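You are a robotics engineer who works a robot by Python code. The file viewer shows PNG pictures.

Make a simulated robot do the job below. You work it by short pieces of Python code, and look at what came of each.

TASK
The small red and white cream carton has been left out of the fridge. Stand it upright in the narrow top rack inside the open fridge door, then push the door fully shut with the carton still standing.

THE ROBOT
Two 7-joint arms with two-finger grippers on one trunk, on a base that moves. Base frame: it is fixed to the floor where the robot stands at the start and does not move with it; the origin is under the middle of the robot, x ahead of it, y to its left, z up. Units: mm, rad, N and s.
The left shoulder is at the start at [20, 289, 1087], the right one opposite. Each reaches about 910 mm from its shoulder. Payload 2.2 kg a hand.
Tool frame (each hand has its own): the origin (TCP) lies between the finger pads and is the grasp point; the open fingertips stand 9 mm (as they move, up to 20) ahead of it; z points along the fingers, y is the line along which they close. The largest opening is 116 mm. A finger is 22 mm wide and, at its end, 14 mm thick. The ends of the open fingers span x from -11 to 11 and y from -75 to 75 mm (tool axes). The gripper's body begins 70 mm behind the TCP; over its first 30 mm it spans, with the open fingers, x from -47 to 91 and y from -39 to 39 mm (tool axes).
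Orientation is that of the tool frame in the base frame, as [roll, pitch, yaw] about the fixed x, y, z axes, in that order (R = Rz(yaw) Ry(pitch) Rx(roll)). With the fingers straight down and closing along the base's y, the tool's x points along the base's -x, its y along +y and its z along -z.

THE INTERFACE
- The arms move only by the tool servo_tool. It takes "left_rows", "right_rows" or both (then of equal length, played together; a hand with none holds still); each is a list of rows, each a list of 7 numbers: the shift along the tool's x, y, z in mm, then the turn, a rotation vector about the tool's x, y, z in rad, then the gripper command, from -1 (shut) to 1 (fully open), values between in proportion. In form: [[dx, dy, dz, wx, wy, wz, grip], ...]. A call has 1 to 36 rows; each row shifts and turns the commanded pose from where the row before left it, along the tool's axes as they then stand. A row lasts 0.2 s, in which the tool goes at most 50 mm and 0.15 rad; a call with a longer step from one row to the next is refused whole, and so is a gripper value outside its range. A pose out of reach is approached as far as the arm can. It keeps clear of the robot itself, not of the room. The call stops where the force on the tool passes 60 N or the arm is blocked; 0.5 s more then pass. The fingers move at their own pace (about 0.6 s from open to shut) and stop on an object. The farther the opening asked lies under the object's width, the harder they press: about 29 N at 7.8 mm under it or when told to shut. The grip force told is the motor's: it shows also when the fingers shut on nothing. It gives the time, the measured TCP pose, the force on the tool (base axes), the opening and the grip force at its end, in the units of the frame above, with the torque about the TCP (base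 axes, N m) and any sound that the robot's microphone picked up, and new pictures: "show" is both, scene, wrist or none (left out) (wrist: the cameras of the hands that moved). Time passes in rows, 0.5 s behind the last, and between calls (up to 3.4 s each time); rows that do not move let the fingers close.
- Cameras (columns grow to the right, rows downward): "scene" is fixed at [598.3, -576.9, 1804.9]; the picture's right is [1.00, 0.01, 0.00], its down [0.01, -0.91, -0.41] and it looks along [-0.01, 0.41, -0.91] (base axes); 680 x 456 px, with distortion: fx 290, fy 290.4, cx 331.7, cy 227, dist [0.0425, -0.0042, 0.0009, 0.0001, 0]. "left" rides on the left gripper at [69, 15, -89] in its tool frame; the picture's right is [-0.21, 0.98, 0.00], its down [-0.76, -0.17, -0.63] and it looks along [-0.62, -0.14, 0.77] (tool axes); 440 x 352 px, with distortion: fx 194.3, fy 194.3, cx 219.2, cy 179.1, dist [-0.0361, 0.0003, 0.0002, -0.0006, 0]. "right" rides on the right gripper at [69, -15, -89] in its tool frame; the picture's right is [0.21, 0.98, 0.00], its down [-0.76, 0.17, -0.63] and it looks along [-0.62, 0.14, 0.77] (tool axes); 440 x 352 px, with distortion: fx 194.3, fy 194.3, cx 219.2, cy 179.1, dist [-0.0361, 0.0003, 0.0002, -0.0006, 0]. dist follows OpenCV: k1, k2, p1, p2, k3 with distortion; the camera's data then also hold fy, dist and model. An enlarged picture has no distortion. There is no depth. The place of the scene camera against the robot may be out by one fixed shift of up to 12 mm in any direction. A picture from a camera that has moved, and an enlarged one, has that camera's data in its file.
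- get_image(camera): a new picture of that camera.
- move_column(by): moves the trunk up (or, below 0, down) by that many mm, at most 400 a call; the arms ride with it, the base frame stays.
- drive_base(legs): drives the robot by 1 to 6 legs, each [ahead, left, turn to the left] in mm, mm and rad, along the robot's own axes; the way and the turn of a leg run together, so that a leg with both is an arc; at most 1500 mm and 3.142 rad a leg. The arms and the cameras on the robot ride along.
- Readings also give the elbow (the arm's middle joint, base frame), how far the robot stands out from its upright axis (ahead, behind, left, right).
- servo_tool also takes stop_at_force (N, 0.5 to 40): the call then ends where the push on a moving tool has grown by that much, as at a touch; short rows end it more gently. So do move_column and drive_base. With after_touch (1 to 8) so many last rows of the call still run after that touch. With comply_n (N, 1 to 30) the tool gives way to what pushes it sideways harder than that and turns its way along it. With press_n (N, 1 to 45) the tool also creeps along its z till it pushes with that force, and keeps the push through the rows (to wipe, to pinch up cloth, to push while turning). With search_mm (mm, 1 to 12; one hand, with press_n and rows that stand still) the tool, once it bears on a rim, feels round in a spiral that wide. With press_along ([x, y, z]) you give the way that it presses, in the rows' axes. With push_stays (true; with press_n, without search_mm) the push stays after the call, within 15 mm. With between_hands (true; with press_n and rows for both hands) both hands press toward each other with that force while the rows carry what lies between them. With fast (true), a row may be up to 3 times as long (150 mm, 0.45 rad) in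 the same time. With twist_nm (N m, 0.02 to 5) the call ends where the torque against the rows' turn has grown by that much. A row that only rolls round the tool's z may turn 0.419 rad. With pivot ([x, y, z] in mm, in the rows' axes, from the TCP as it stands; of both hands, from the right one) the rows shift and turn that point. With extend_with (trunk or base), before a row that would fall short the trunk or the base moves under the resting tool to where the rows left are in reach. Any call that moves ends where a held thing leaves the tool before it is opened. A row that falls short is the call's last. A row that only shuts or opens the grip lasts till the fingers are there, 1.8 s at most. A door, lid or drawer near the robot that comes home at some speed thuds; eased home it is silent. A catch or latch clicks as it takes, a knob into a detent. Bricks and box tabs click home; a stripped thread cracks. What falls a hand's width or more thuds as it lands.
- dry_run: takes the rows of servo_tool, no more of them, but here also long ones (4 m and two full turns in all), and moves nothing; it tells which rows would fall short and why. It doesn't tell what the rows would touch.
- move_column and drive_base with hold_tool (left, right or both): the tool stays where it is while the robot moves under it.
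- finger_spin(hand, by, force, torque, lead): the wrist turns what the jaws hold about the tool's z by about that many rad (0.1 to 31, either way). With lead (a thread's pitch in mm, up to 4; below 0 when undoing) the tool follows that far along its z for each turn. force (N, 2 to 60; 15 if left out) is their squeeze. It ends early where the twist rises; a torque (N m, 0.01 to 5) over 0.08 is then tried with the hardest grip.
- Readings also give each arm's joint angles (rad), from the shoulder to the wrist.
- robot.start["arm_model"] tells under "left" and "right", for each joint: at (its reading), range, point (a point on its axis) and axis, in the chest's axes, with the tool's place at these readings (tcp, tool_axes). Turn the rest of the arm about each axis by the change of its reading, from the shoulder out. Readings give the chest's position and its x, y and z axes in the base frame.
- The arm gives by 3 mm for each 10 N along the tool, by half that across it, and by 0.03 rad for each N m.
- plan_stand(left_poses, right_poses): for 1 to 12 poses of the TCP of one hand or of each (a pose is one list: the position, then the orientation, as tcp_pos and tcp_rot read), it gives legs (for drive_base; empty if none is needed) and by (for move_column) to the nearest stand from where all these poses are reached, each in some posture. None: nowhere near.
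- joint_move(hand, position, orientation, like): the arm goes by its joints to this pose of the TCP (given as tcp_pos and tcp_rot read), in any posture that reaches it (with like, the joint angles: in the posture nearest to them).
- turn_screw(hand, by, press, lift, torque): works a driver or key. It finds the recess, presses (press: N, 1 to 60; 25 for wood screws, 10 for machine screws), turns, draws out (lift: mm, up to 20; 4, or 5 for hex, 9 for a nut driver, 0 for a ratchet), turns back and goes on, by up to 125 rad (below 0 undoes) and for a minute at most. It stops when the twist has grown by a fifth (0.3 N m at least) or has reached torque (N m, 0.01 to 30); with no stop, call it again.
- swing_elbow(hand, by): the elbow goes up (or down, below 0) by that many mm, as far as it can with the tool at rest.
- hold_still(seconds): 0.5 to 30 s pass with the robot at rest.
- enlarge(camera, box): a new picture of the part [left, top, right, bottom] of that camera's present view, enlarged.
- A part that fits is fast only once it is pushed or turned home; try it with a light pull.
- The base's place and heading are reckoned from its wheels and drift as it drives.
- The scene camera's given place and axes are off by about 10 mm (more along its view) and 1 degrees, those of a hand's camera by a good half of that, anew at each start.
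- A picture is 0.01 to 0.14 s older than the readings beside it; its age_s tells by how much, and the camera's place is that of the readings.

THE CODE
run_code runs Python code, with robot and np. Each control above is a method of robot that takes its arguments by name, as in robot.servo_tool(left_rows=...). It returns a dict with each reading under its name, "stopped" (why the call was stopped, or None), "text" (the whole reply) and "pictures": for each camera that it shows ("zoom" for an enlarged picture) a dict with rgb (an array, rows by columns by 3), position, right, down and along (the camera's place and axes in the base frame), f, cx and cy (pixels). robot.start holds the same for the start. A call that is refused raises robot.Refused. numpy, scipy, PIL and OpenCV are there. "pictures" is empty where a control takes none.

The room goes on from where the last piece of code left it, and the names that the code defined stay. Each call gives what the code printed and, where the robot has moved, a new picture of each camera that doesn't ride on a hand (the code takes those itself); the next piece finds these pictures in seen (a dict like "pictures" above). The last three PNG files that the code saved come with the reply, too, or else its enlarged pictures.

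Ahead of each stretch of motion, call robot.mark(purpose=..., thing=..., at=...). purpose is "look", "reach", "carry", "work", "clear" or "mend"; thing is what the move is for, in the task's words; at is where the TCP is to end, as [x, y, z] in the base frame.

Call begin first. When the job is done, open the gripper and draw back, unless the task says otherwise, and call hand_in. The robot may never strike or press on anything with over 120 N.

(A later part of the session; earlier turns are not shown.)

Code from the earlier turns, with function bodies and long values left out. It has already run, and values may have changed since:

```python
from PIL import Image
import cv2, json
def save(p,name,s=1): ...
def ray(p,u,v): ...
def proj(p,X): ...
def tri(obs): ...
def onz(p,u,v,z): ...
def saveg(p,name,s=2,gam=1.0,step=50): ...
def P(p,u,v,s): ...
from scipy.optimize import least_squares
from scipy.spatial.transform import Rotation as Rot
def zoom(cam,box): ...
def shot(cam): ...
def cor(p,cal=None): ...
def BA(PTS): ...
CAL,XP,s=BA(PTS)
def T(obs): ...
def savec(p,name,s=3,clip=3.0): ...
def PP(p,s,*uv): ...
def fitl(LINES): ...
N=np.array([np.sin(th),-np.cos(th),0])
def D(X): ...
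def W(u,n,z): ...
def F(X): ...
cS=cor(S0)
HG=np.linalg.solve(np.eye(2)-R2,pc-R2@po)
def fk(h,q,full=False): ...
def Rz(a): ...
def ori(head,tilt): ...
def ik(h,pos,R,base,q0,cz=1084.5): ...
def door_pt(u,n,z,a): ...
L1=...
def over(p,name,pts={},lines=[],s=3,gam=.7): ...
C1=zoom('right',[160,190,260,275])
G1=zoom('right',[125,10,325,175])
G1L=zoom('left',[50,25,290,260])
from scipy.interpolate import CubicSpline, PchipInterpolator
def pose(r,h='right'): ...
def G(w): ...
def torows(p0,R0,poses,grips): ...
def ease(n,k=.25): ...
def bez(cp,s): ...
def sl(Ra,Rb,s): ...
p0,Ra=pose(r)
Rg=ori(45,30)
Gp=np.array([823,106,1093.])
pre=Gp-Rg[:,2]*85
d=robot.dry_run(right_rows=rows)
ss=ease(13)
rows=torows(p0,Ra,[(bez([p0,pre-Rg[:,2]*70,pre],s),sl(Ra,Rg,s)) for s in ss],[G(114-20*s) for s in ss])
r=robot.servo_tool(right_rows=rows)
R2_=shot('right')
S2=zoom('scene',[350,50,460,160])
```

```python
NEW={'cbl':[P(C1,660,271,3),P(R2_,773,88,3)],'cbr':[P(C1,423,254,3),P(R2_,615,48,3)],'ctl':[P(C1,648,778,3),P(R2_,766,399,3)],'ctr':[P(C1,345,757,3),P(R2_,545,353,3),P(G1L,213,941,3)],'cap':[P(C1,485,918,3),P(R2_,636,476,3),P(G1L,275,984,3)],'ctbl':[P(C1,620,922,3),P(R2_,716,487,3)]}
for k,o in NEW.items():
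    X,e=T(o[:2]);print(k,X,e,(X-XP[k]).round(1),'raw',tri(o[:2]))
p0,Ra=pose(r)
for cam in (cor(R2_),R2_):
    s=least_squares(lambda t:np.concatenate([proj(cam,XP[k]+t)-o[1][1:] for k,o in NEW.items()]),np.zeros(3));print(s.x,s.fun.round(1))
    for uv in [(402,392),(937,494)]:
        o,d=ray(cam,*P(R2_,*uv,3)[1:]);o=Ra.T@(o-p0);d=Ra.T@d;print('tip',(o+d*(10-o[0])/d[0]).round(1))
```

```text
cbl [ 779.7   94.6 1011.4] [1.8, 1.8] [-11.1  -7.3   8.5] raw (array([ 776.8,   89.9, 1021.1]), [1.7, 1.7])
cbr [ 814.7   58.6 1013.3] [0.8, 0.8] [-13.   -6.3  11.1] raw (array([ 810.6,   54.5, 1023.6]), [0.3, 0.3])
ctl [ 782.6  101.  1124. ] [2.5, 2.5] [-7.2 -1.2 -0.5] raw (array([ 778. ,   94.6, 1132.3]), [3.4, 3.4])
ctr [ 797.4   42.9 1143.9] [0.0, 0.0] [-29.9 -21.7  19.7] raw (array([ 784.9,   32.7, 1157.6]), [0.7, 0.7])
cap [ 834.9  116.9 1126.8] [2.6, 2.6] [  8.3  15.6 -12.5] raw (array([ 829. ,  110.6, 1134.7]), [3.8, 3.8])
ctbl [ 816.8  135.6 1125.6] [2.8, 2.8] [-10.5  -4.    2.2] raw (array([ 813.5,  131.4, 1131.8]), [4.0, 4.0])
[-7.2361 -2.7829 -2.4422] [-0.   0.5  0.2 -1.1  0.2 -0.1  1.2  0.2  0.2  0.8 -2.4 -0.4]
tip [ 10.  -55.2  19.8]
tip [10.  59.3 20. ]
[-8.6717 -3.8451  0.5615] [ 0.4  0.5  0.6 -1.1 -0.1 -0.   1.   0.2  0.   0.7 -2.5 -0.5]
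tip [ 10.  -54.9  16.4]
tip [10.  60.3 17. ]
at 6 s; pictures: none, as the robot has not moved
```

```python
Gp=np.array([823.5,100.5,1094.])
ss=ease(5)
poses=[(p0+(Gp-p0)*s,sl(Ra,Rg,s)) for s in ss]+[(Gp,Rg)]
rows=torows(p0,Ra,poses,[G(94)]*3+[G(88),G(78),G(44)])
robot.mark(purpose='reach',thing='cream carton',at=Gp.tolist())
r=robot.servo_tool(right_rows=rows);print(r['text'])
R3=shot('right');saveg(R3,'a.png',2,.7)
S3=zoom('scene',[350,50,460,160]);pp,RR=pose(r);over(S3,'b.png',{'tcp':pp,'t1':pp+RR@[11,-42,18],'t2':pp+RR@[-11,-42,18],'cbr':XP['cbr'],'cbl':XP['cbl']},s=2)
L3=zoom('left',[30,170,140,290]);saveg(L3,'c.png',2,.7)
```

```text
rows 6 max step 21.9 0.002
clock: 8.8
left_tcp_pos: [387.8, 242.3, 1279.8]
left_tcp_rot: [3.14, -0.002, -2.446]
left_wrist_force: [0.1, -0.8, -0.3]
left_ft_torque: [-0.01, 0.0, -0.02]
left_width: 114.4
left_finger_force: 0.1
left_joint angles: [2.754, -0.141, 0.525, 1.009, -0.079, -1.726, 0.525]
left_elbow: [62.5, 182.4, 1411.4]
right_tcp_pos: [825.3, 99.3, 1095.8]
right_tcp_rot: [-3.14, 0.517, -2.353]
right_wrist_force: [-1.4, 0.8, 0.5]
right_ft_torque: [-0.01, 0.1, 0.02]
right_width: 53.0
right_finger_force: 28.6
right_joint angles: [2.278, 0.489, 0.77, 1.15, -1.019, -1.005, 0.34]
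right_elbow: [565.4, -262.6, 1283.7]
right joints allow a turn about the tool's z of: [3.665, -3.316]
trunk travel left (down, up): [-230.0, 260.0]
robot x, y, heading: [65.8, -102.7, 0.691]
stands out: [739.0, 313.0, 352.0, 525.0]
chest position: [68.2, -102.1, 1084.6]
chest axes: [[0.7686, 0.6398, -0.0042], [-0.6398, 0.7686, 0.0018], [0.0044, 0.0013, 1.0]]
b.png tcp (713, 530)
b.png t1 (787, 636)
b.png t2 (828, 586)
b.png cbr (670, 773)
b.png cbl (570, 697)
at 9 s; pictures: scene, a.png, b.png, c.png
```

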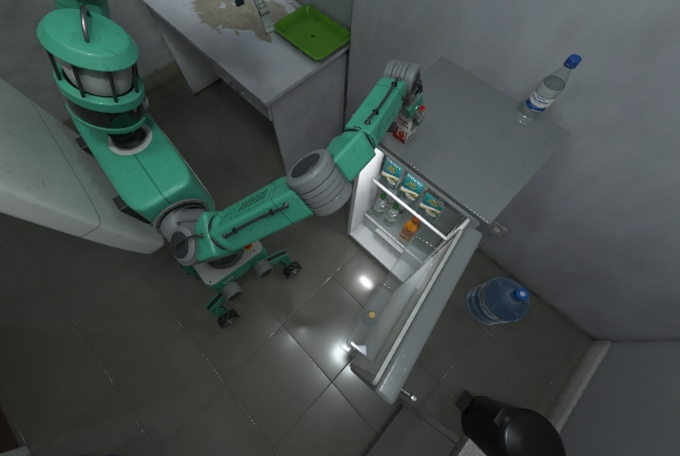

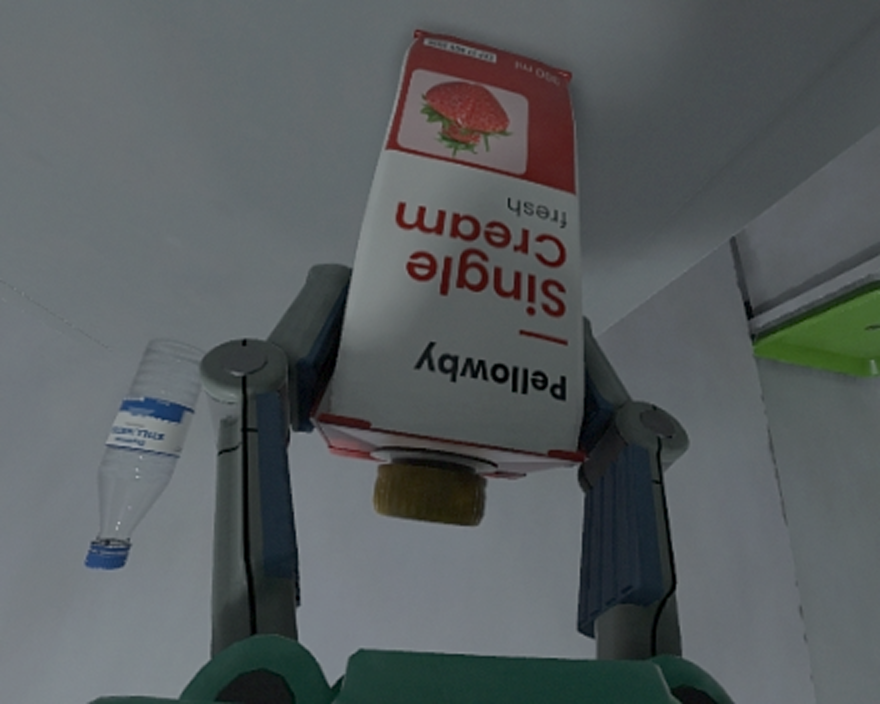

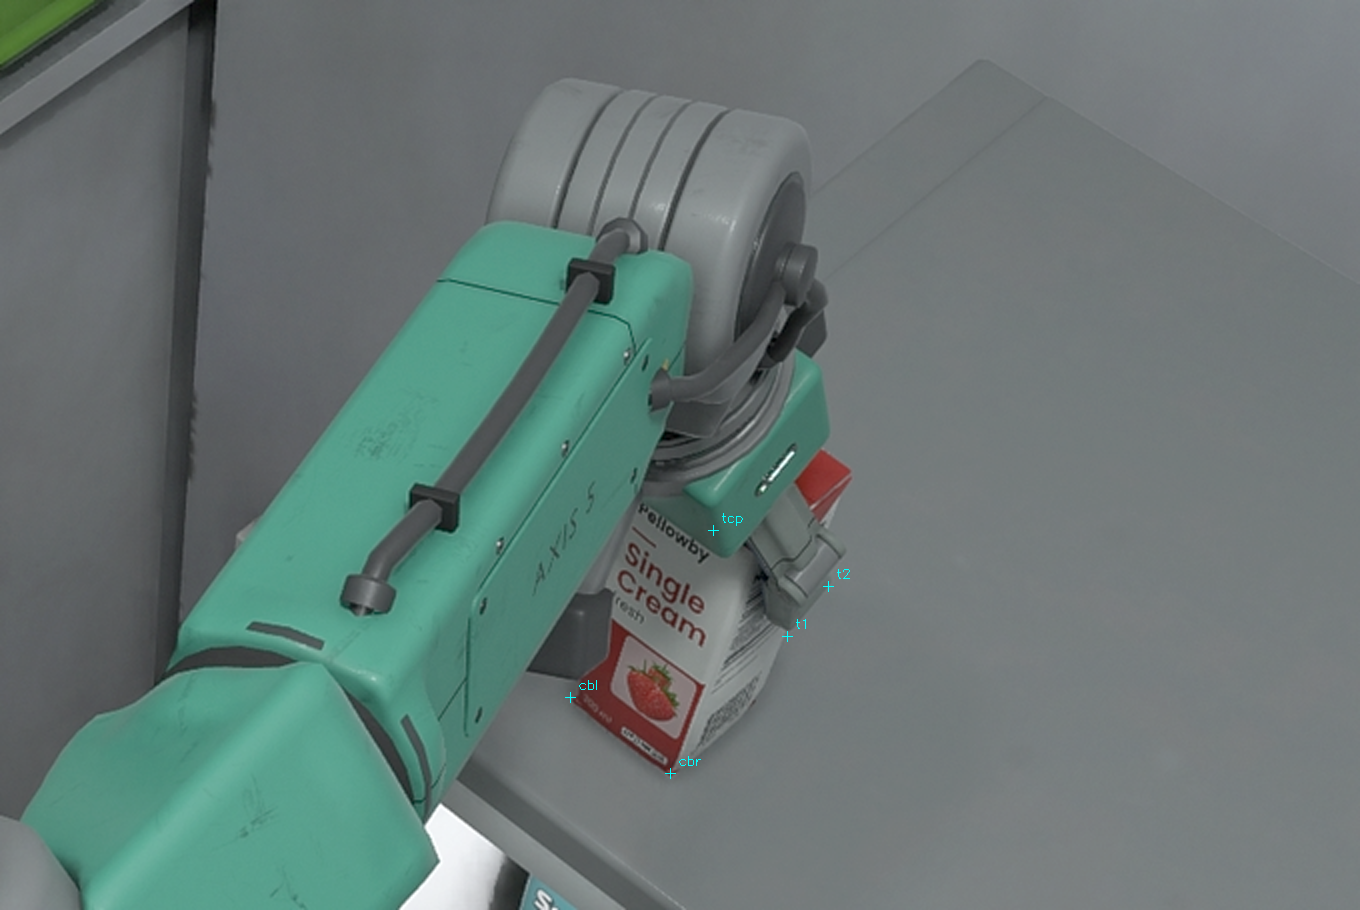

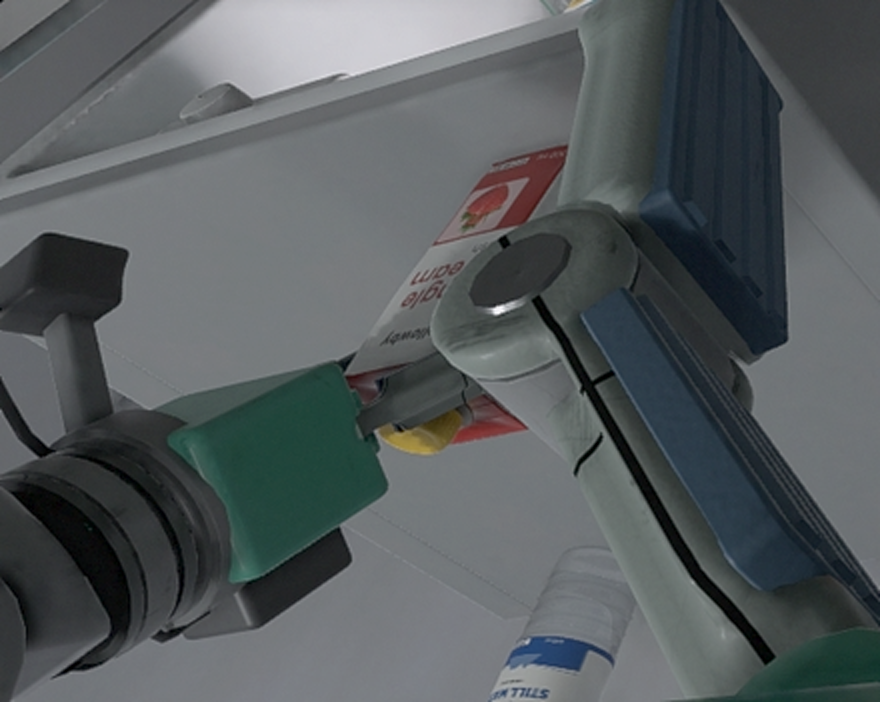

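```python
p0,Ra=pose(r);Rgrip=Ra.copy();hb=p0[2]-1002.3
Rp=Rz(np.radians(-34.74-45.1))@Rgrip
above=W(370,103,992)
cp=[p0,p0+[-15,-15,110],[700,-200,1160],W(370,125,1130),above]
sd=np.linspace(0,1,400);pd=np.array([bez(cp,s) for s in sd]);L=np.r_[0,np.cumsum(np.linalg.norm(np.diff(pd,axis=0),axis=1))]
ss=ease(24,.2)
poses=[(bez(cp,np.interp(s*L[-1],L,sd)),sl(Ra,Rp,(s-.04)/.86)) for s in ss]
ok=True
for p,R in poses:
    f,dd=F(p),D(p);print(p.round(),'F',f[0],'n',dd[1],'bottom',round(p[2]-hb))
    if f[0]>-45 and p[2]-hb<1003: ok=False
    if dd[1]<95: ok=False
rows=torows(p0,Ra,poses,[G(44)]*len(poses))
d=robot.dry_run(right_rows=rows);print(d['text'],ok)
if ok and 'every row' in d['text']:
    robot.mark(purpose='carry',thing='cream carton',at=W(370,100,897).tolist())
    r=robot.servo_tool(right_rows=rows);print(r['text'],D(pose(r)[0]))
    RL=[(W(65,149,869),W(475,149,869)),(W(65,49,869),W(475,49,869)),(W(475,49,869),W(475,149,869)),(W(65,50,985),W(500,50,985)),(W(65,51,801),W(475,51,801))]
    R4=shot('right');over(R4,'a.png',lines=RL,s=2)
    L4=zoom('left',[0,20,130,190]);over(L4,'b.png',lines=RL,s=2)
    S4=zoom('scene',[320,270,450,400]);over(S4,'c.png',lines=RL,s=2)
```

```text
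[ 824.   98. 1102.] F 62.9 n 358.8 bottom 1008
[ 822.   94. 1113.] F 57.9 n 358.5 bottom 1020
[ 816.   82. 1128.] F 45.9 n 356.5 bottom 1034
[ 808.   62. 1141.] F 25.4 n 351.7 bottom 1048
[ 797.   33. 1151.] F -2.7 n 343.7 bottom 1058
[ 787.   -0. 1157.] F -33.2 n 333.8 bottom 1064
[ 777.  -33. 1160.] F -63.6 n 322.7 bottom 1066
[ 768.  -67. 1160.] F -93.7 n 310.9 bottom 1067
[ 760. -101. 1159.] F -123.3 n 298.3 bottom 1066
[ 753. -135. 1157.] F -152.5 n 285.0 bottom 1063
[ 746. -169. 1153.] F -181.1 n 271.0 bottom 1060
[ 740. -203. 1148.] F -209.2 n 256.5 bottom 1055
[ 735. -237. 1142.] F -236.8 n 241.3 bottom 1049
[ 731. -270. 1135.] F -263.6 n 225.5 bottom 1041
[ 728. -304. 1126.] F -289.8 n 209.2 bottom 1033
[ 725. -337. 1116.] F -314.9 n 192.3 bottom 1023
[ 724. -370. 1104.] F -339.0 n 175.0 bottom 1010
[ 724. -401. 1089.] F -361.4 n 157.3 bottom 996
[ 725. -430. 1071.] F -381.5 n 139.7 bottom 977
[ 727. -455. 1049.] F -397.0 n 123.9 bottom 955
[ 730. -470. 1028.] F -405.6 n 113.1 bottom 934
[ 732. -477. 1010.] F -409.1 n 107.0 bottom 917
[ 734. -480.  998.] F -409.8 n 104.0 bottom 904
[ 735. -480.  992.] F -409.8 n 103.0 bottom 898
rows 24 max step 34.8 0.083
every row is in reach True
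clock: 16.3
left_tcp_pos: [388.2, 242.0, 1279.7]
left_tcp_rot: [3.14, -0.002, -2.446]
left_wrist_force: [0.1, -0.3, -0.3]
left_ft_torque: [-0.01, 0.03, 0.03]
left_width: 114.4
left_finger_force: 0.0
left_joint angles: [2.752, -0.138, 0.524, 1.012, -0.08, -1.723, 0.522]
left_elbow: [63.3, 183.7, 1406.3]
right_tcp_pos: [733.2, -480.6, 988.3]
right_tcp_rot: [3.137, 0.519, 2.53]
right_wrist_force: [-0.8, 0.6, -2.8]
right_ft_torque: [0.0, 0.04, 0.02]
right_width: 53.0
right_finger_force: 28.8
right_joint angles: [2.723, 0.168, -1.051, 2.1, 0.595, -0.215, -0.213]
right_elbow: [436.9, -277.0, 1405.9]
right joints allow a turn about the tool's z of: [3.84, -4.189]
trunk travel left (down, up): [-230.0, 260.0]
robot x, y, heading: [65.7, -102.7, 0.691]
stands out: [524.0, 314.0, 350.0, 747.0]
chest position: [67.9, -104.6, 1086.4]
chest axes: [[0.7686, 0.6397, -0.0032], [-0.6397, 0.7686, 0.0034], [0.0046, -0.0006, 1.0]] [370.9 104.  988.3]
at 16 s; pictures: scene, a.png, b.png, c.png
```

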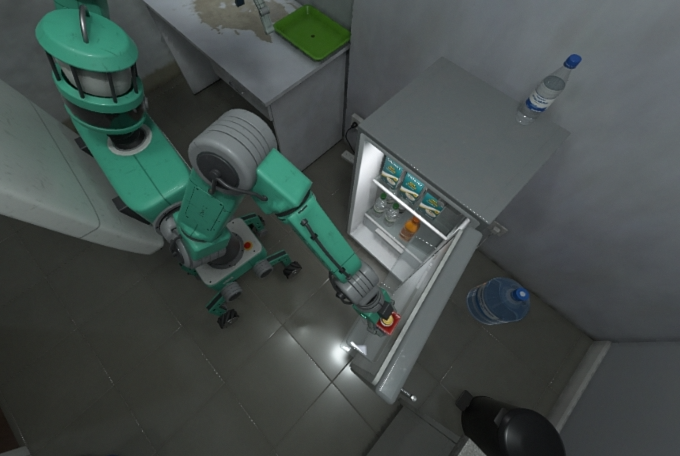

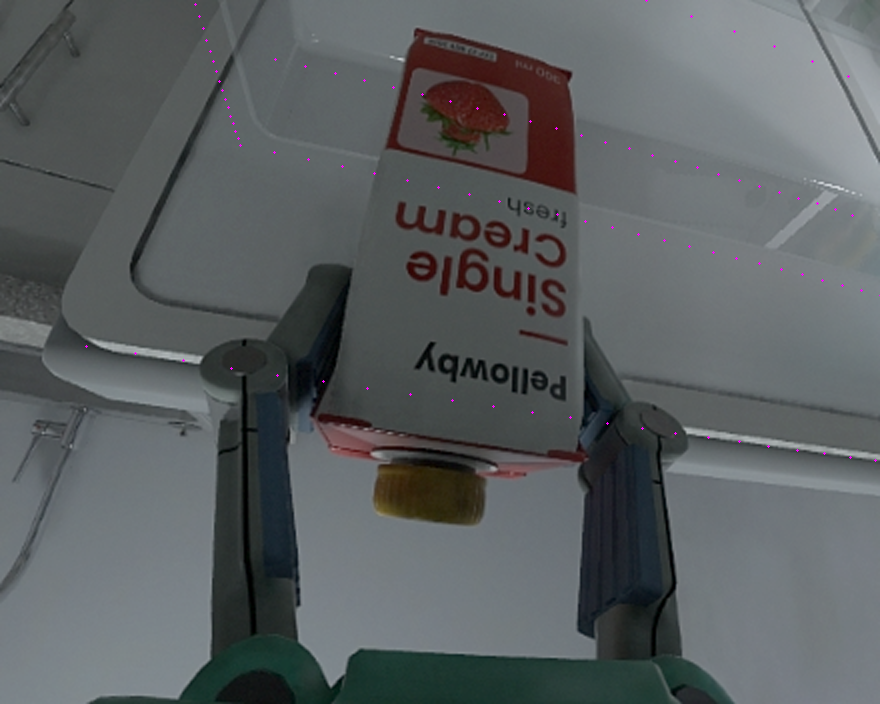

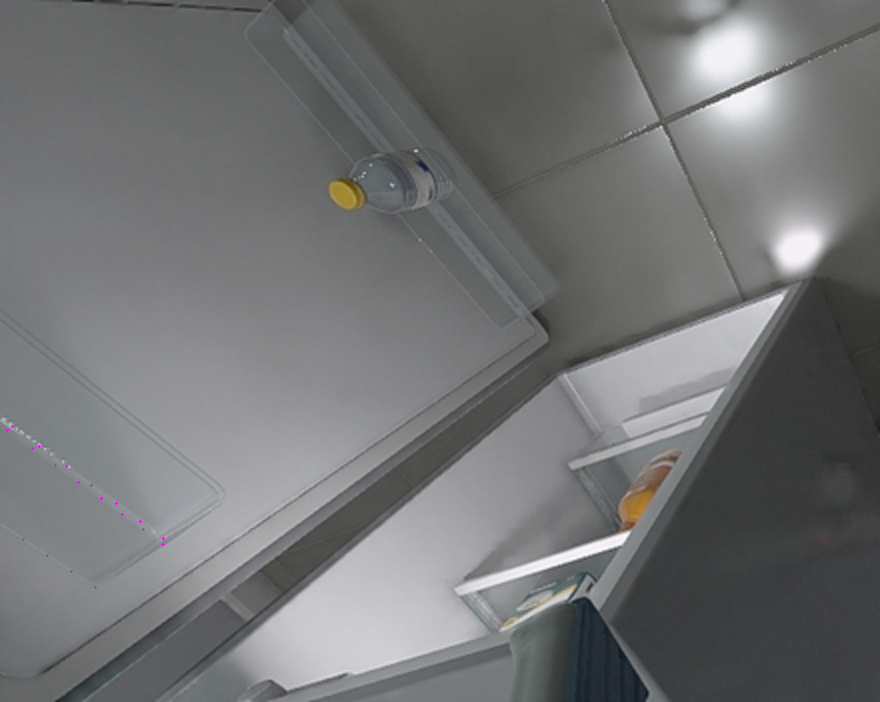

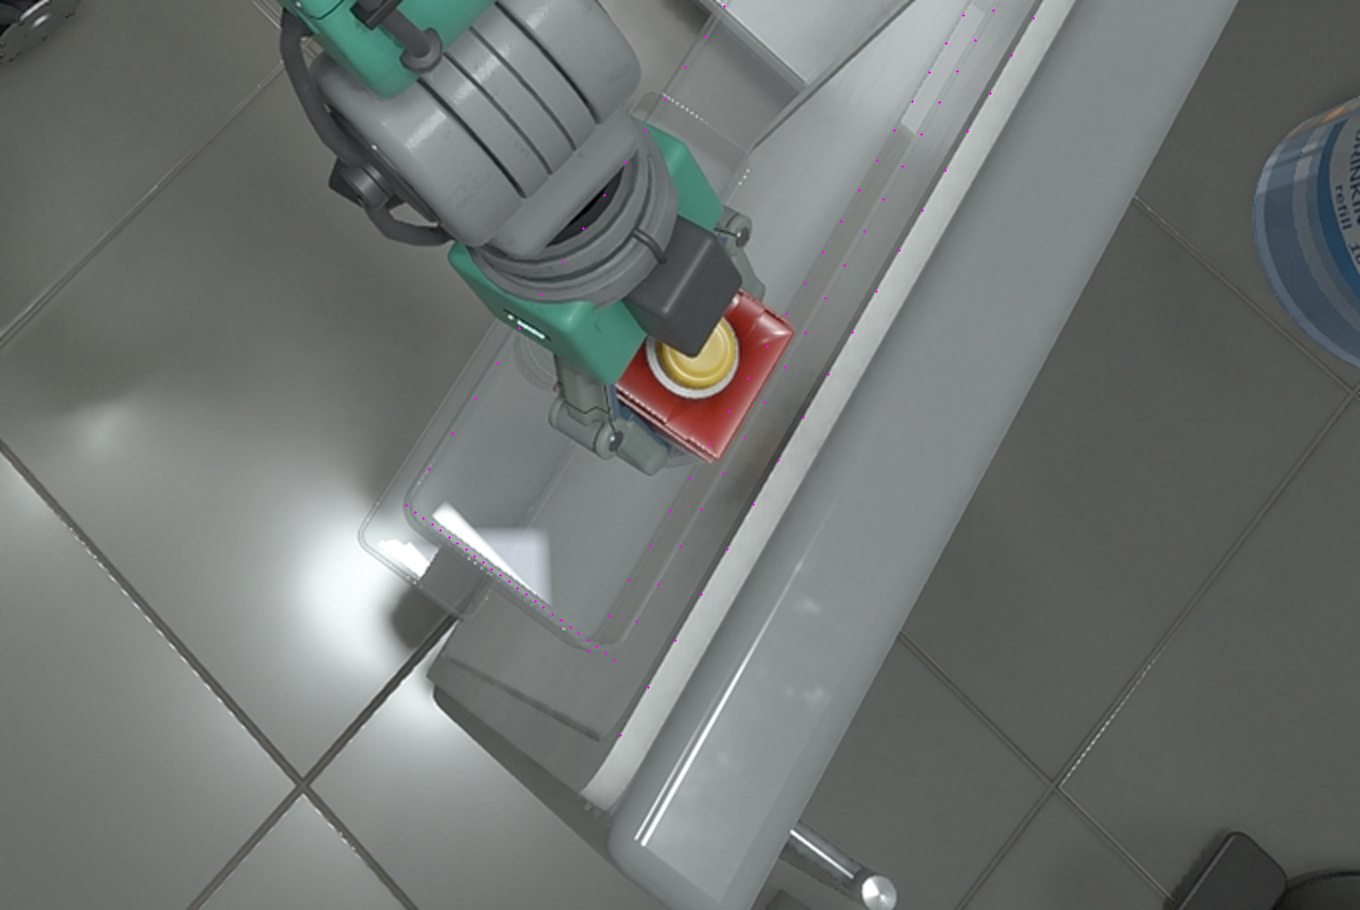

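```python
cn=[D(onz(cor(S4),*P(S4,u,v,2)[1:],1016.5)) for u,v in[(793,331),(716,459)]];print(cn)
p0,Ra=pose(r)
dn=float(np.clip(99-(np.mean([c[1] for c in cn])+26.5),-6,6));print('dn',dn)
p1=p0+N*dn;p1[2]=914
robot.mark(purpose='carry',thing='cream carton',at=[p1[0],p1[1],897])
rows=torows(p0,Ra,[(p0+(p1-p0)*s,Ra) for s in ease(5)],[G(44)]*5)
r=robot.servo_tool(right_rows=rows);print(r['stopped'],r['right_tcp_pos'],r['right_wrist_force'])
if r['stopped'] is None and r['right_wrist_force'][2]<-1.5:
    p0,Ra=pose(r)
    rows=torows(p0,Ra,[(p0-[0,0,3*(i+1)],Ra) for i in range(10)],[G(44)]*10)
    r=robot.servo_tool(right_rows=rows,stop_at_force=3);print(r['text'])
R5=shot('right');over(R5,'a.png',lines=RL,s=2)
S5=zoom('scene',[320,270,450,400]);over(S5,'c.png',lines=RL,s=2)
```

```text
[array([ 356. ,   72.1, 1016.5]), array([ 408.6,   72.6, 1016.5])]
dn 0.15000000000000568
rows 5 max step 19.1 0.0
None [733.8, -478.3, 914.0] [-0.2, 0.2, -2.7]
rows 10 max step 3.0 0.0
clock: 19.8
left_tcp_pos: [387.3, 241.4, 1279.0]
left_tcp_rot: [3.14, -0.002, -2.446]
left_wrist_force: [0.4, 0.2, 0.2]
left_ft_torque: [-0.02, -0.01, -0.01]
left_width: 114.4
left_finger_force: 0.0
left_joint angles: [2.751, -0.138, 0.524, 1.012, -0.08, -1.723, 0.522]
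left_elbow: [63.3, 183.7, 1406.3]
right_tcp_pos: [733.1, -479.3, 896.6]
right_tcp_rot: [3.137, 0.519, 2.53]
right_wrist_force: [-0.7, 0.5, -3.2]
right_ft_torque: [-0.02, 0.0, 0.04]
right_width: 53.0
right_finger_force: 28.9
right_joint angles: [2.684, 0.401, -0.911, 2.128, 0.586, 0.077, -0.223]
right_elbow: [493.0, -336.7, 1371.3]
right joints allow a turn about the tool's z of: [4.189, -5.061]
trunk travel left (down, up): [-230.0, 260.0]
robot x, y, heading: [65.8, -102.8, 0.691]
stands out: [524.0, 314.0, 350.0, 746.0]
chest position: [67.8, -104.6, 1086.3]
chest axes: [[0.7686, 0.6397, -0.0032], [-0.6397, 0.7686, 0.0034], [0.0046, -0.0006, 1.0]]
stopped in row 9 (right hand): the force on the tool changed by as much as was asked; the commanded pose now lies on the row's line, as far along as the tool got
at 20 s; pictures: scene, a.png, c.png
```

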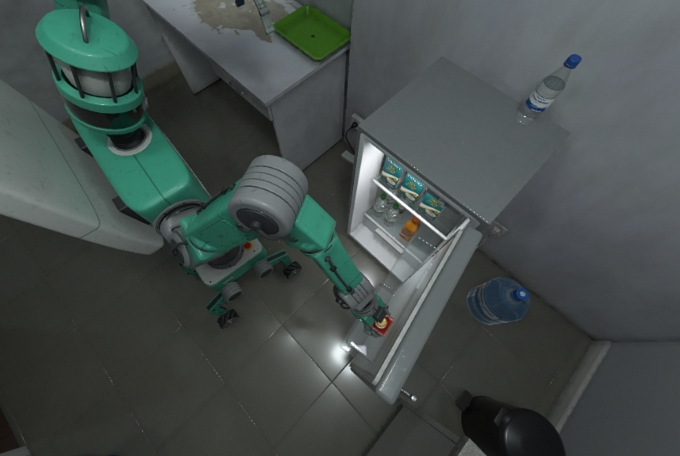

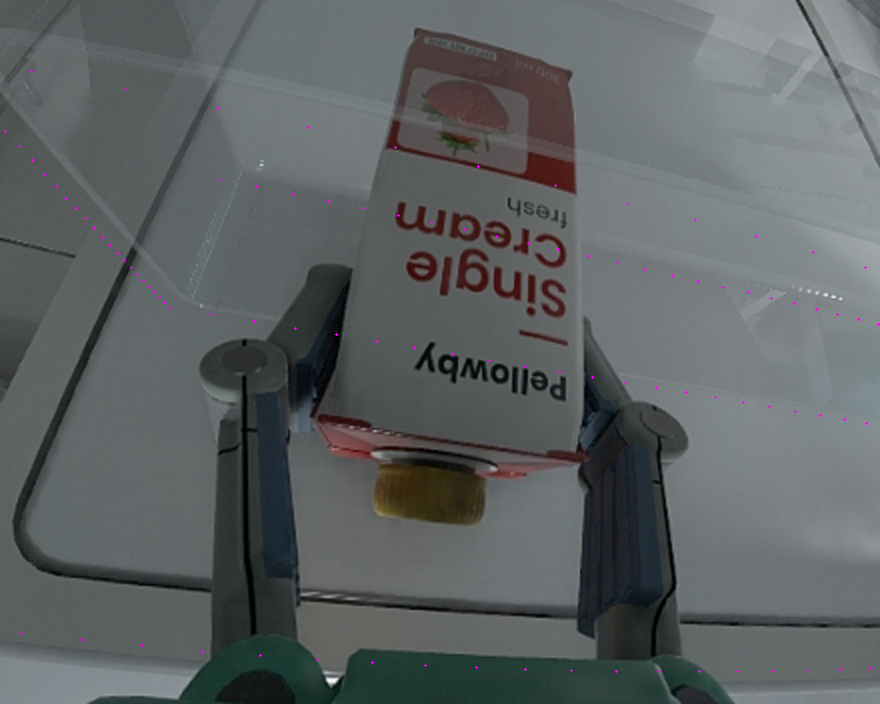

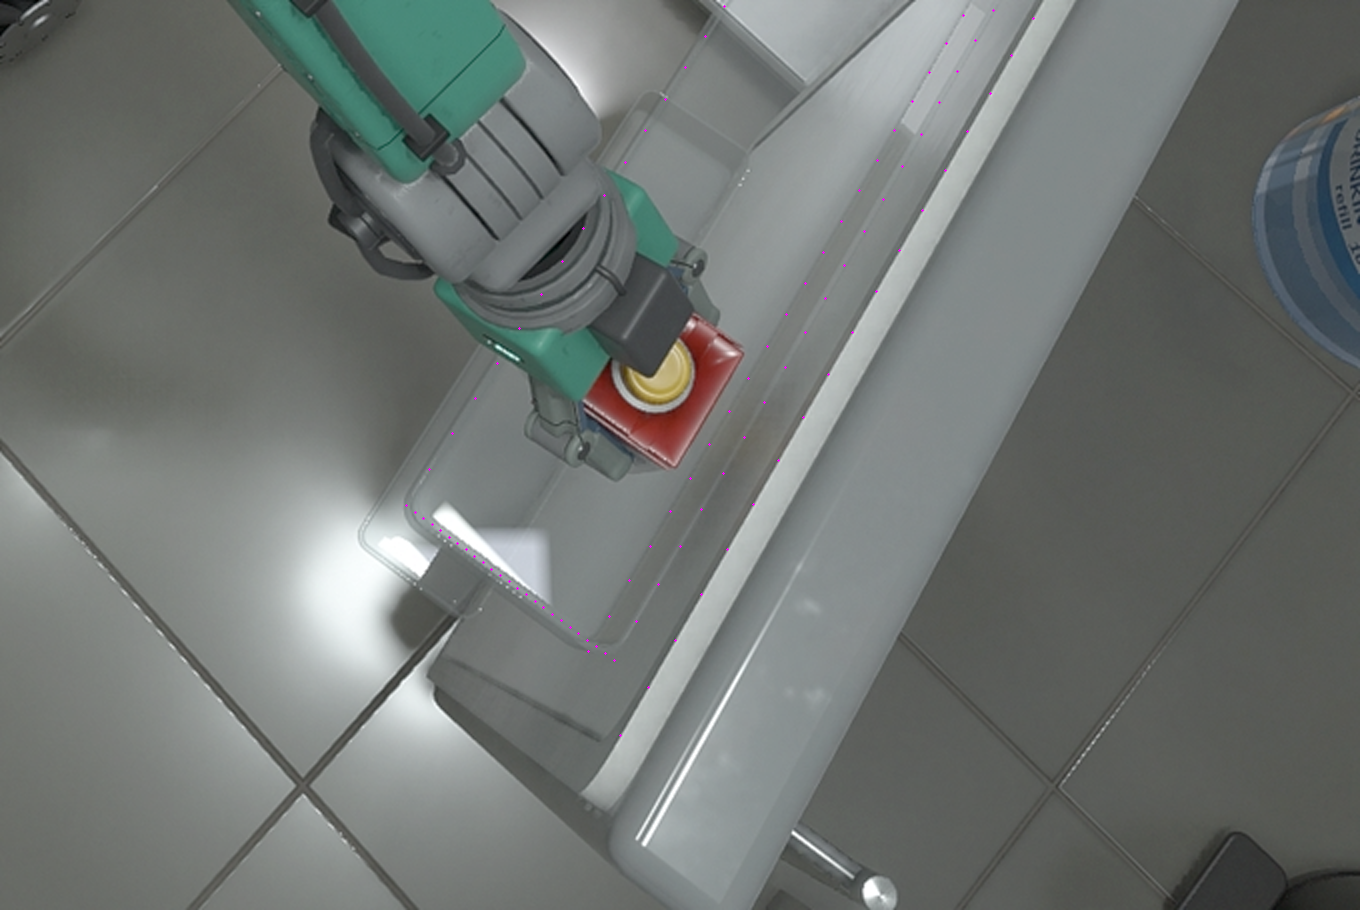

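```python
p0,Ra=pose(r);pS=p0-[0,0,1.5];d0=D(pS)
wp=np.array([[d0[0],d0[1],d0[2],29.8],[d0[0],116,945,29.8],[372,114,1000,27],[377,78,1046,22],[383,20,1058,16],[388,-36,1046,10],[390,-56,1008,3],[390,-52,968,0]])
t=np.r_[0,np.cumsum(np.linalg.norm(np.diff(wp[:,:3],axis=0),axis=1))];cs=CubicSpline(t,wp,bc_type='natural')
vals=cs(ease(15,.2)*t[-1])
poses=[(pS,Ra),(pS,Ra)]+[(W(*v[:3]),ori(-34.74,max(v[3],0))) for v in vals]
grips=[G(44),G(88)]+[G(88)]*6+[G(w) for w in (70,50,30,10,0,0,0,0,0)]
hand=np.array([[x,0,z_] for x in(-13,13) for z_ in(20,0,-30,-60)]+[[-47,0,-70],[91,0,-70],[40,0,-70],[-55,0,-120]])
cl=[]
for p,R in poses:
    dd=np.array([D(p+R@h) for h in hand]);cl.append(np.hypot(np.maximum(0,np.maximum(-14-dd[:,1],dd[:,1]-53)),np.maximum(0,dd[:,2]-999)).min().round())
print(vals.round(),cl)
rows=torows(p0,Ra,poses,grips)
d=robot.dry_run(right_rows=rows);print(d['text'])
if min(cl)>15 and 'every row' in d['text']:
    robot.mark(purpose='clear',thing='cream carton',at=pS.tolist())
    r=robot.servo_tool(right_rows=rows[:2]);print(r['stopped'],r['right_width'],r['right_tcp_pos'],r['right_wrist_force'])
    R6=shot('right');saveg(R6,'a.png',2,.7)
    if r['stopped'] is None and r['right_width']>78:
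        robot.mark(purpose='reach',thing='fridge door',at=poses[-1][0].tolist())
        r=robot.servo_tool(right_rows=rows[2:]);print(r['text'],D(pose(r)[0]))
    R7=shot('right');saveg(R7,'b.png',2,.7)
    S7=zoom('scene',[320,270,480,420]);over(S7,'c.png',lines=RL,s=2)
```

```text
[[ 370.  107.  902.   30.]
 [ 370.  110.  917.   30.]
 [ 370.  116.  942.   30.]
 [ 371.  118.  972.   29.]
 [ 372.  113. 1002.   27.]
 [ 374.   99. 1028.   25.]
 [ 377.   76. 1047.   22.]
 [ 380.   48. 1056.   19.]
 [ 383.   17. 1058.   16.]
 [ 386.  -14. 1056.   13.]
 [ 388.  -40. 1043.    9.]
 [ 390.  -54. 1016.    4.]
 [ 390.  -56.  991.    1.]
 [ 390.  -53.  975.    0.]
 [ 390.  -52.  968.    0.]] [np.float64(31.0), np.float64(31.0), np.float64(32.0), np.float64(36.0), np.float64(41.0), np.float64(44.0), np.float64(40.0), np.float64(30.0), np.float64(35.0), np.float64(34.0), np.float64(36.0), np.float64(34.0), np.float64(27.0), np.float64(29.0), np.float64(29.0), np.float64(26.0), np.float64(25.0)]
rows 17 max step 31.3 0.088
every row is in reach
None 87.1 [733.6, -479.0, 894.0] [0.5, 1.1, -0.2]
clock: 24.5
left_tcp_pos: [386.8, 241.8, 1279.3]
left_tcp_rot: [3.14, -0.002, -2.446]
left_wrist_force: [0.4, -0.4, 0.2]
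left_ft_torque: [0.0, 0.01, 0.04]
left_width: 114.4
left_finger_force: 0.0
left_joint angles: [2.754, -0.134, 0.524, 1.019, -0.08, -1.719, 0.52]
left_elbow: [60.7, 182.0, 1410.0]
right_tcp_pos: [851.9, -583.4, 970.0]
right_tcp_rot: [-3.14, -0.002, 2.534]
right_wrist_force: [-0.2, -0.5, -0.1]
right_ft_torque: [0.05, 0.01, 0.02]
right_width: 0.0
right_finger_force: 21.5
right_joint angles: [2.382, 0.733, -1.091, 0.965, 0.419, -1.253, -0.024]
right_elbow: [573.6, -398.5, 1258.5]
right joints allow a turn about the tool's z of: [3.316, -3.491]
trunk travel left (down, up): [-230.0, 260.0]
robot x, y, heading: [65.7, -102.7, 0.691]
stands out: [524.0, 314.0, 348.0, 923.0]
chest position: [69.4, -105.2, 1086.0]
chest axes: [[0.7686, 0.6397, -0.0032], [-0.6397, 0.7686, 0.0045], [0.0053, -0.0014, 1.0]] [387.8 -52.2 970. ]
at 24 s; pictures: scene, a.png, b.png, c.png
```

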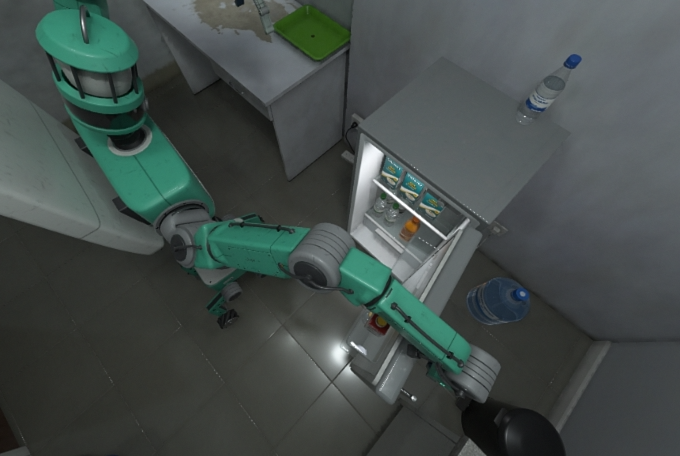

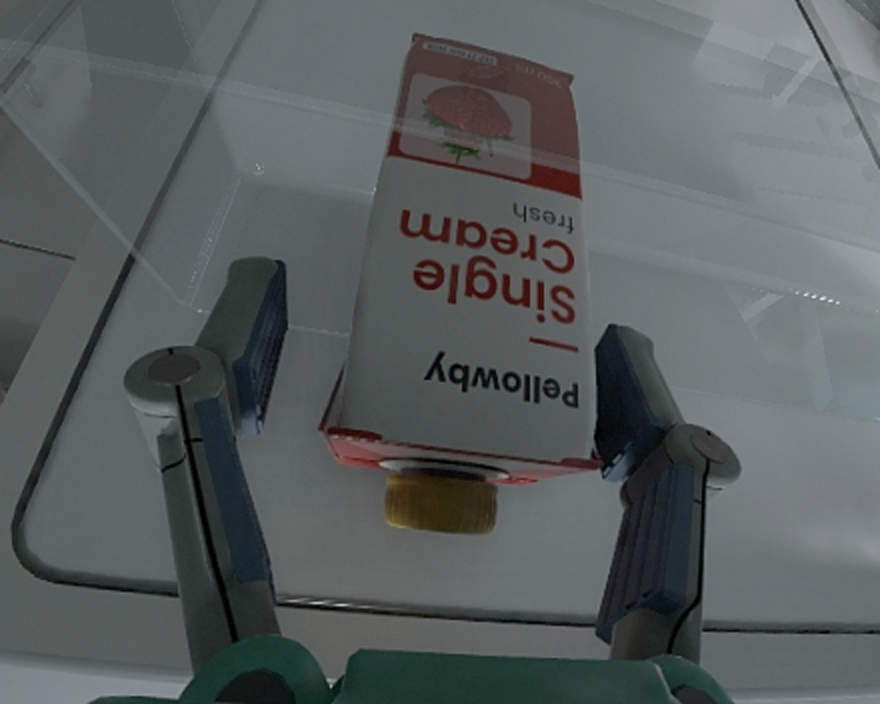

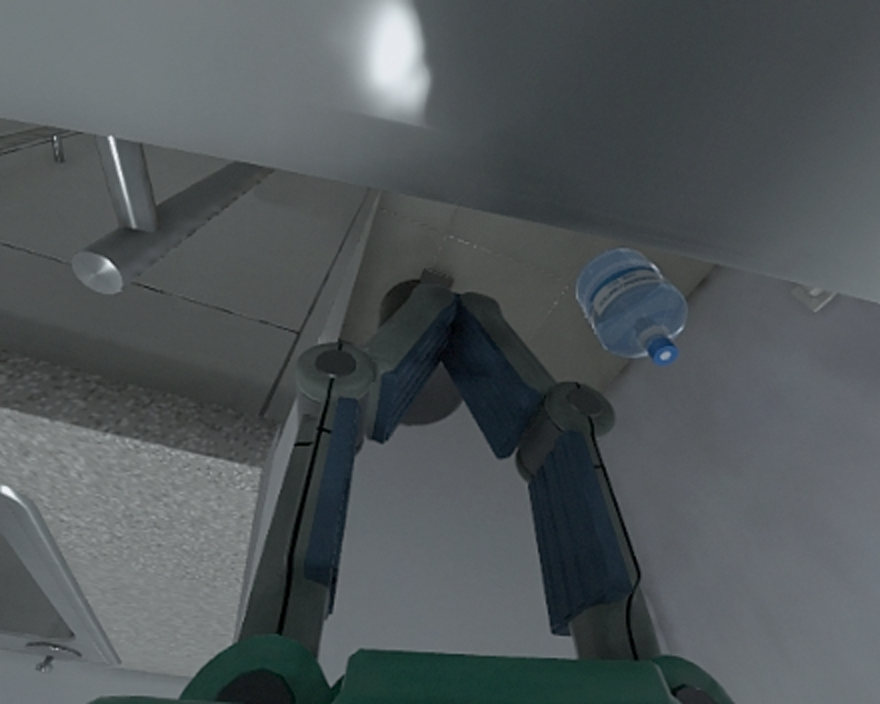

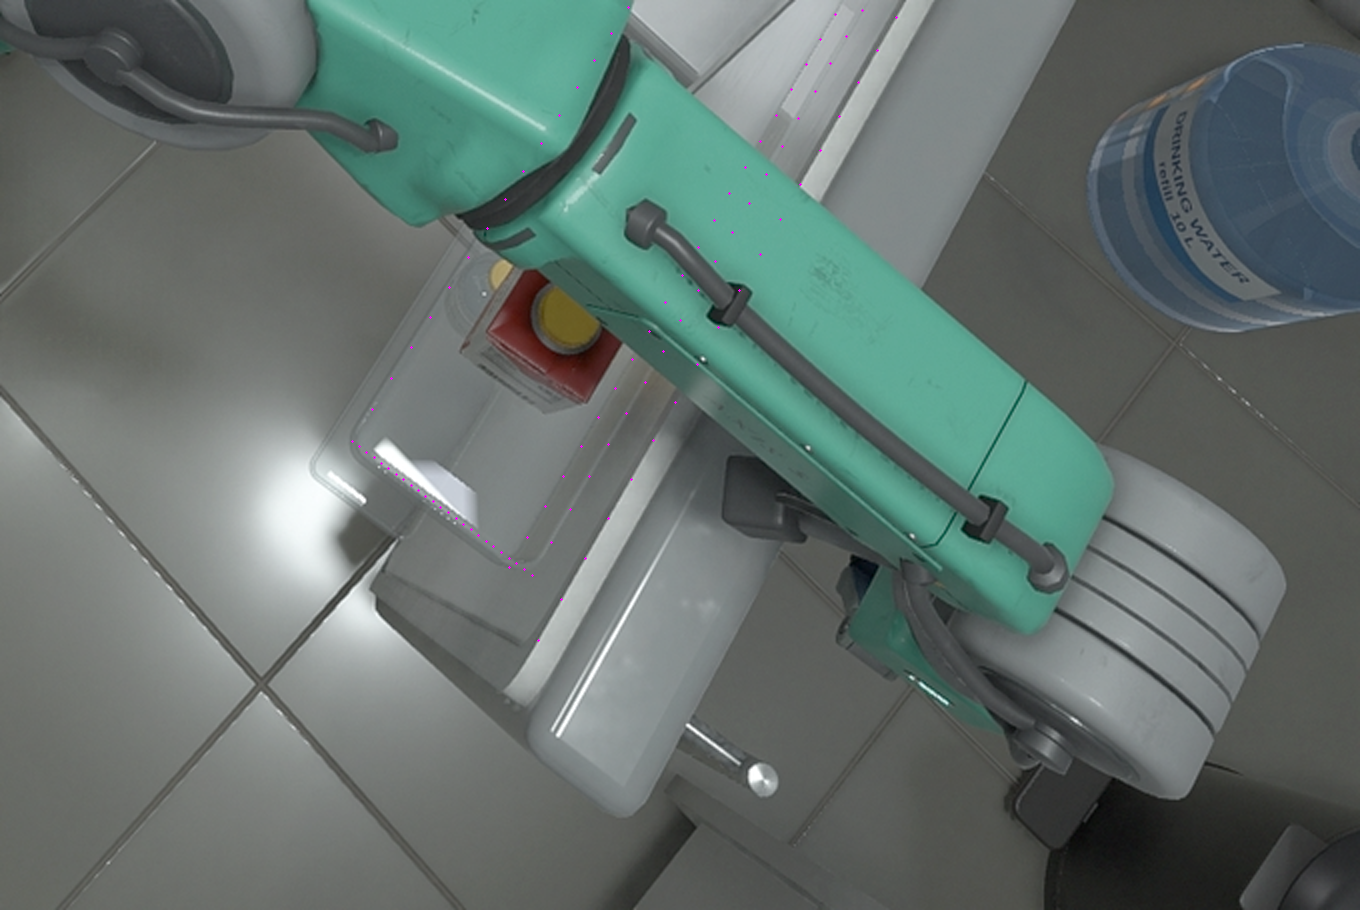

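```python
p0,Ra=pose(r);HR=np.r_[HG+[0,4],0];pA=p0.copy();RA=ori(-34.74,0)
def arc(b): return HR+Rz(-np.radians(b))@(pA-HR), Rz(-np.radians(max(0,b-4)))@RA
rows=torows(p0,Ra,[arc(b) for b in np.linspace(3,107,35)],[-1]*35)
print(robot.dry_run(right_rows=rows)['text'])
print('wheel',np.linalg.norm(onz(cS,302,269,50)[:2]-HG))
for a in (60,70,75,80,85): print(a,proj(cor(L1),door_pt(382,99,925,a)).round()*2,proj(cS,door_pt(382,99,925,a)).round())
for b in (98,101,104,107): print(b,arc(b)[0].round(),F(arc(b)[0]))
```

```text
rows 35 max step 20.1 0.053
every row is in reach
wheel 617.0907243132552
60 [ 60. 210.] [352. 205.]
70 [114. 250.] [360. 190.]
75 [136. 270.] [364. 183.]
80 [156. 290.] [370. 176.]
85 [174. 308.] [376. 170.]
98 [699. -35. 970.] [-120.   345.5  970. ]
101 [710. -19. 970.] [-100.5  349.   970. ]
104 [722.  -3. 970.] [-80.9 351.4 970. ]
107 [735.  12. 970.] [-61.2 352.8 970. ]
at 24 s; pictures: scene
```

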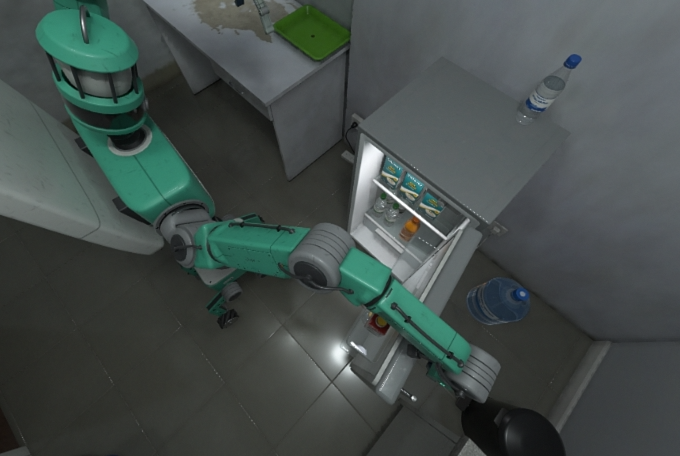

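```python
v=np.r_[.8,1.1,1.2,1.2,1.4,1.8,2.3,2.8,np.full(19,3.2),3,2.6,2.2,1.8,1.4,1.0,.7];bs=np.cumsum(v);print(bs[-1])
rows=torows(p0,Ra,[arc(b) for b in bs],[-1]*len(bs))
robot.mark(purpose='work',thing='fridge door',at=arc(104)[0].tolist())
r=robot.servo_tool(right_rows=rows);print(r['text'])
L8=zoom('left',[10,80,160,230]);saveg(L8,'a.png',3,.7)
S8=zoom('scene',[290,90,500,260]);saveg(S8,'b.png',2,.8)
saveg(shot('right'),'c.png',2,.7)
```

```text
86.10000000000002
rows 34 max step 21.1 0.056
clock: 32.7
left_tcp_pos: [386.8, 241.8, 1279.1]
left_tcp_rot: [3.14, -0.002, -2.446]
left_wrist_force: [-0.6, 0.2, 0.2]
left_ft_torque: [0.0, -0.02, 0.01]
left_width: 114.4
left_finger_force: 0.0
left_joint angles: [2.752, -0.143, 0.525, 1.009, -0.079, -1.724, 0.525]
left_elbow: [60.5, 182.1, 1407.5]
right_tcp_pos: [658.6, -107.7, 966.3]
right_tcp_rot: [-3.141, 0.004, 1.108]
right_wrist_force: [-0.2, 0.1, 0.2]
right_ft_torque: [-0.03, 0.03, -0.01]
right_width: 0.0
right_finger_force: 22.4
right_joint angles: [2.583, -0.23, -0.468, 1.929, 0.572, -0.862, 2.025]
right_elbow: [382.1, -122.6, 1374.5]
right joints allow a turn about the tool's z of: [0.349, -6.283]
trunk travel left (down, up): [-230.0, 260.0]
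robot x, y, heading: [65.8, -102.7, 0.691]
stands out: [540.0, 313.0, 352.0, 442.0]
chest position: [67.0, -102.1, 1085.1]
chest axes: [[0.7686, 0.6398, -0.0037], [-0.6398, 0.7686, 0.0012], [0.0036, 0.0014, 1.0]]
at 33 s; pictures: scene, a.png, b.png, c.png
```

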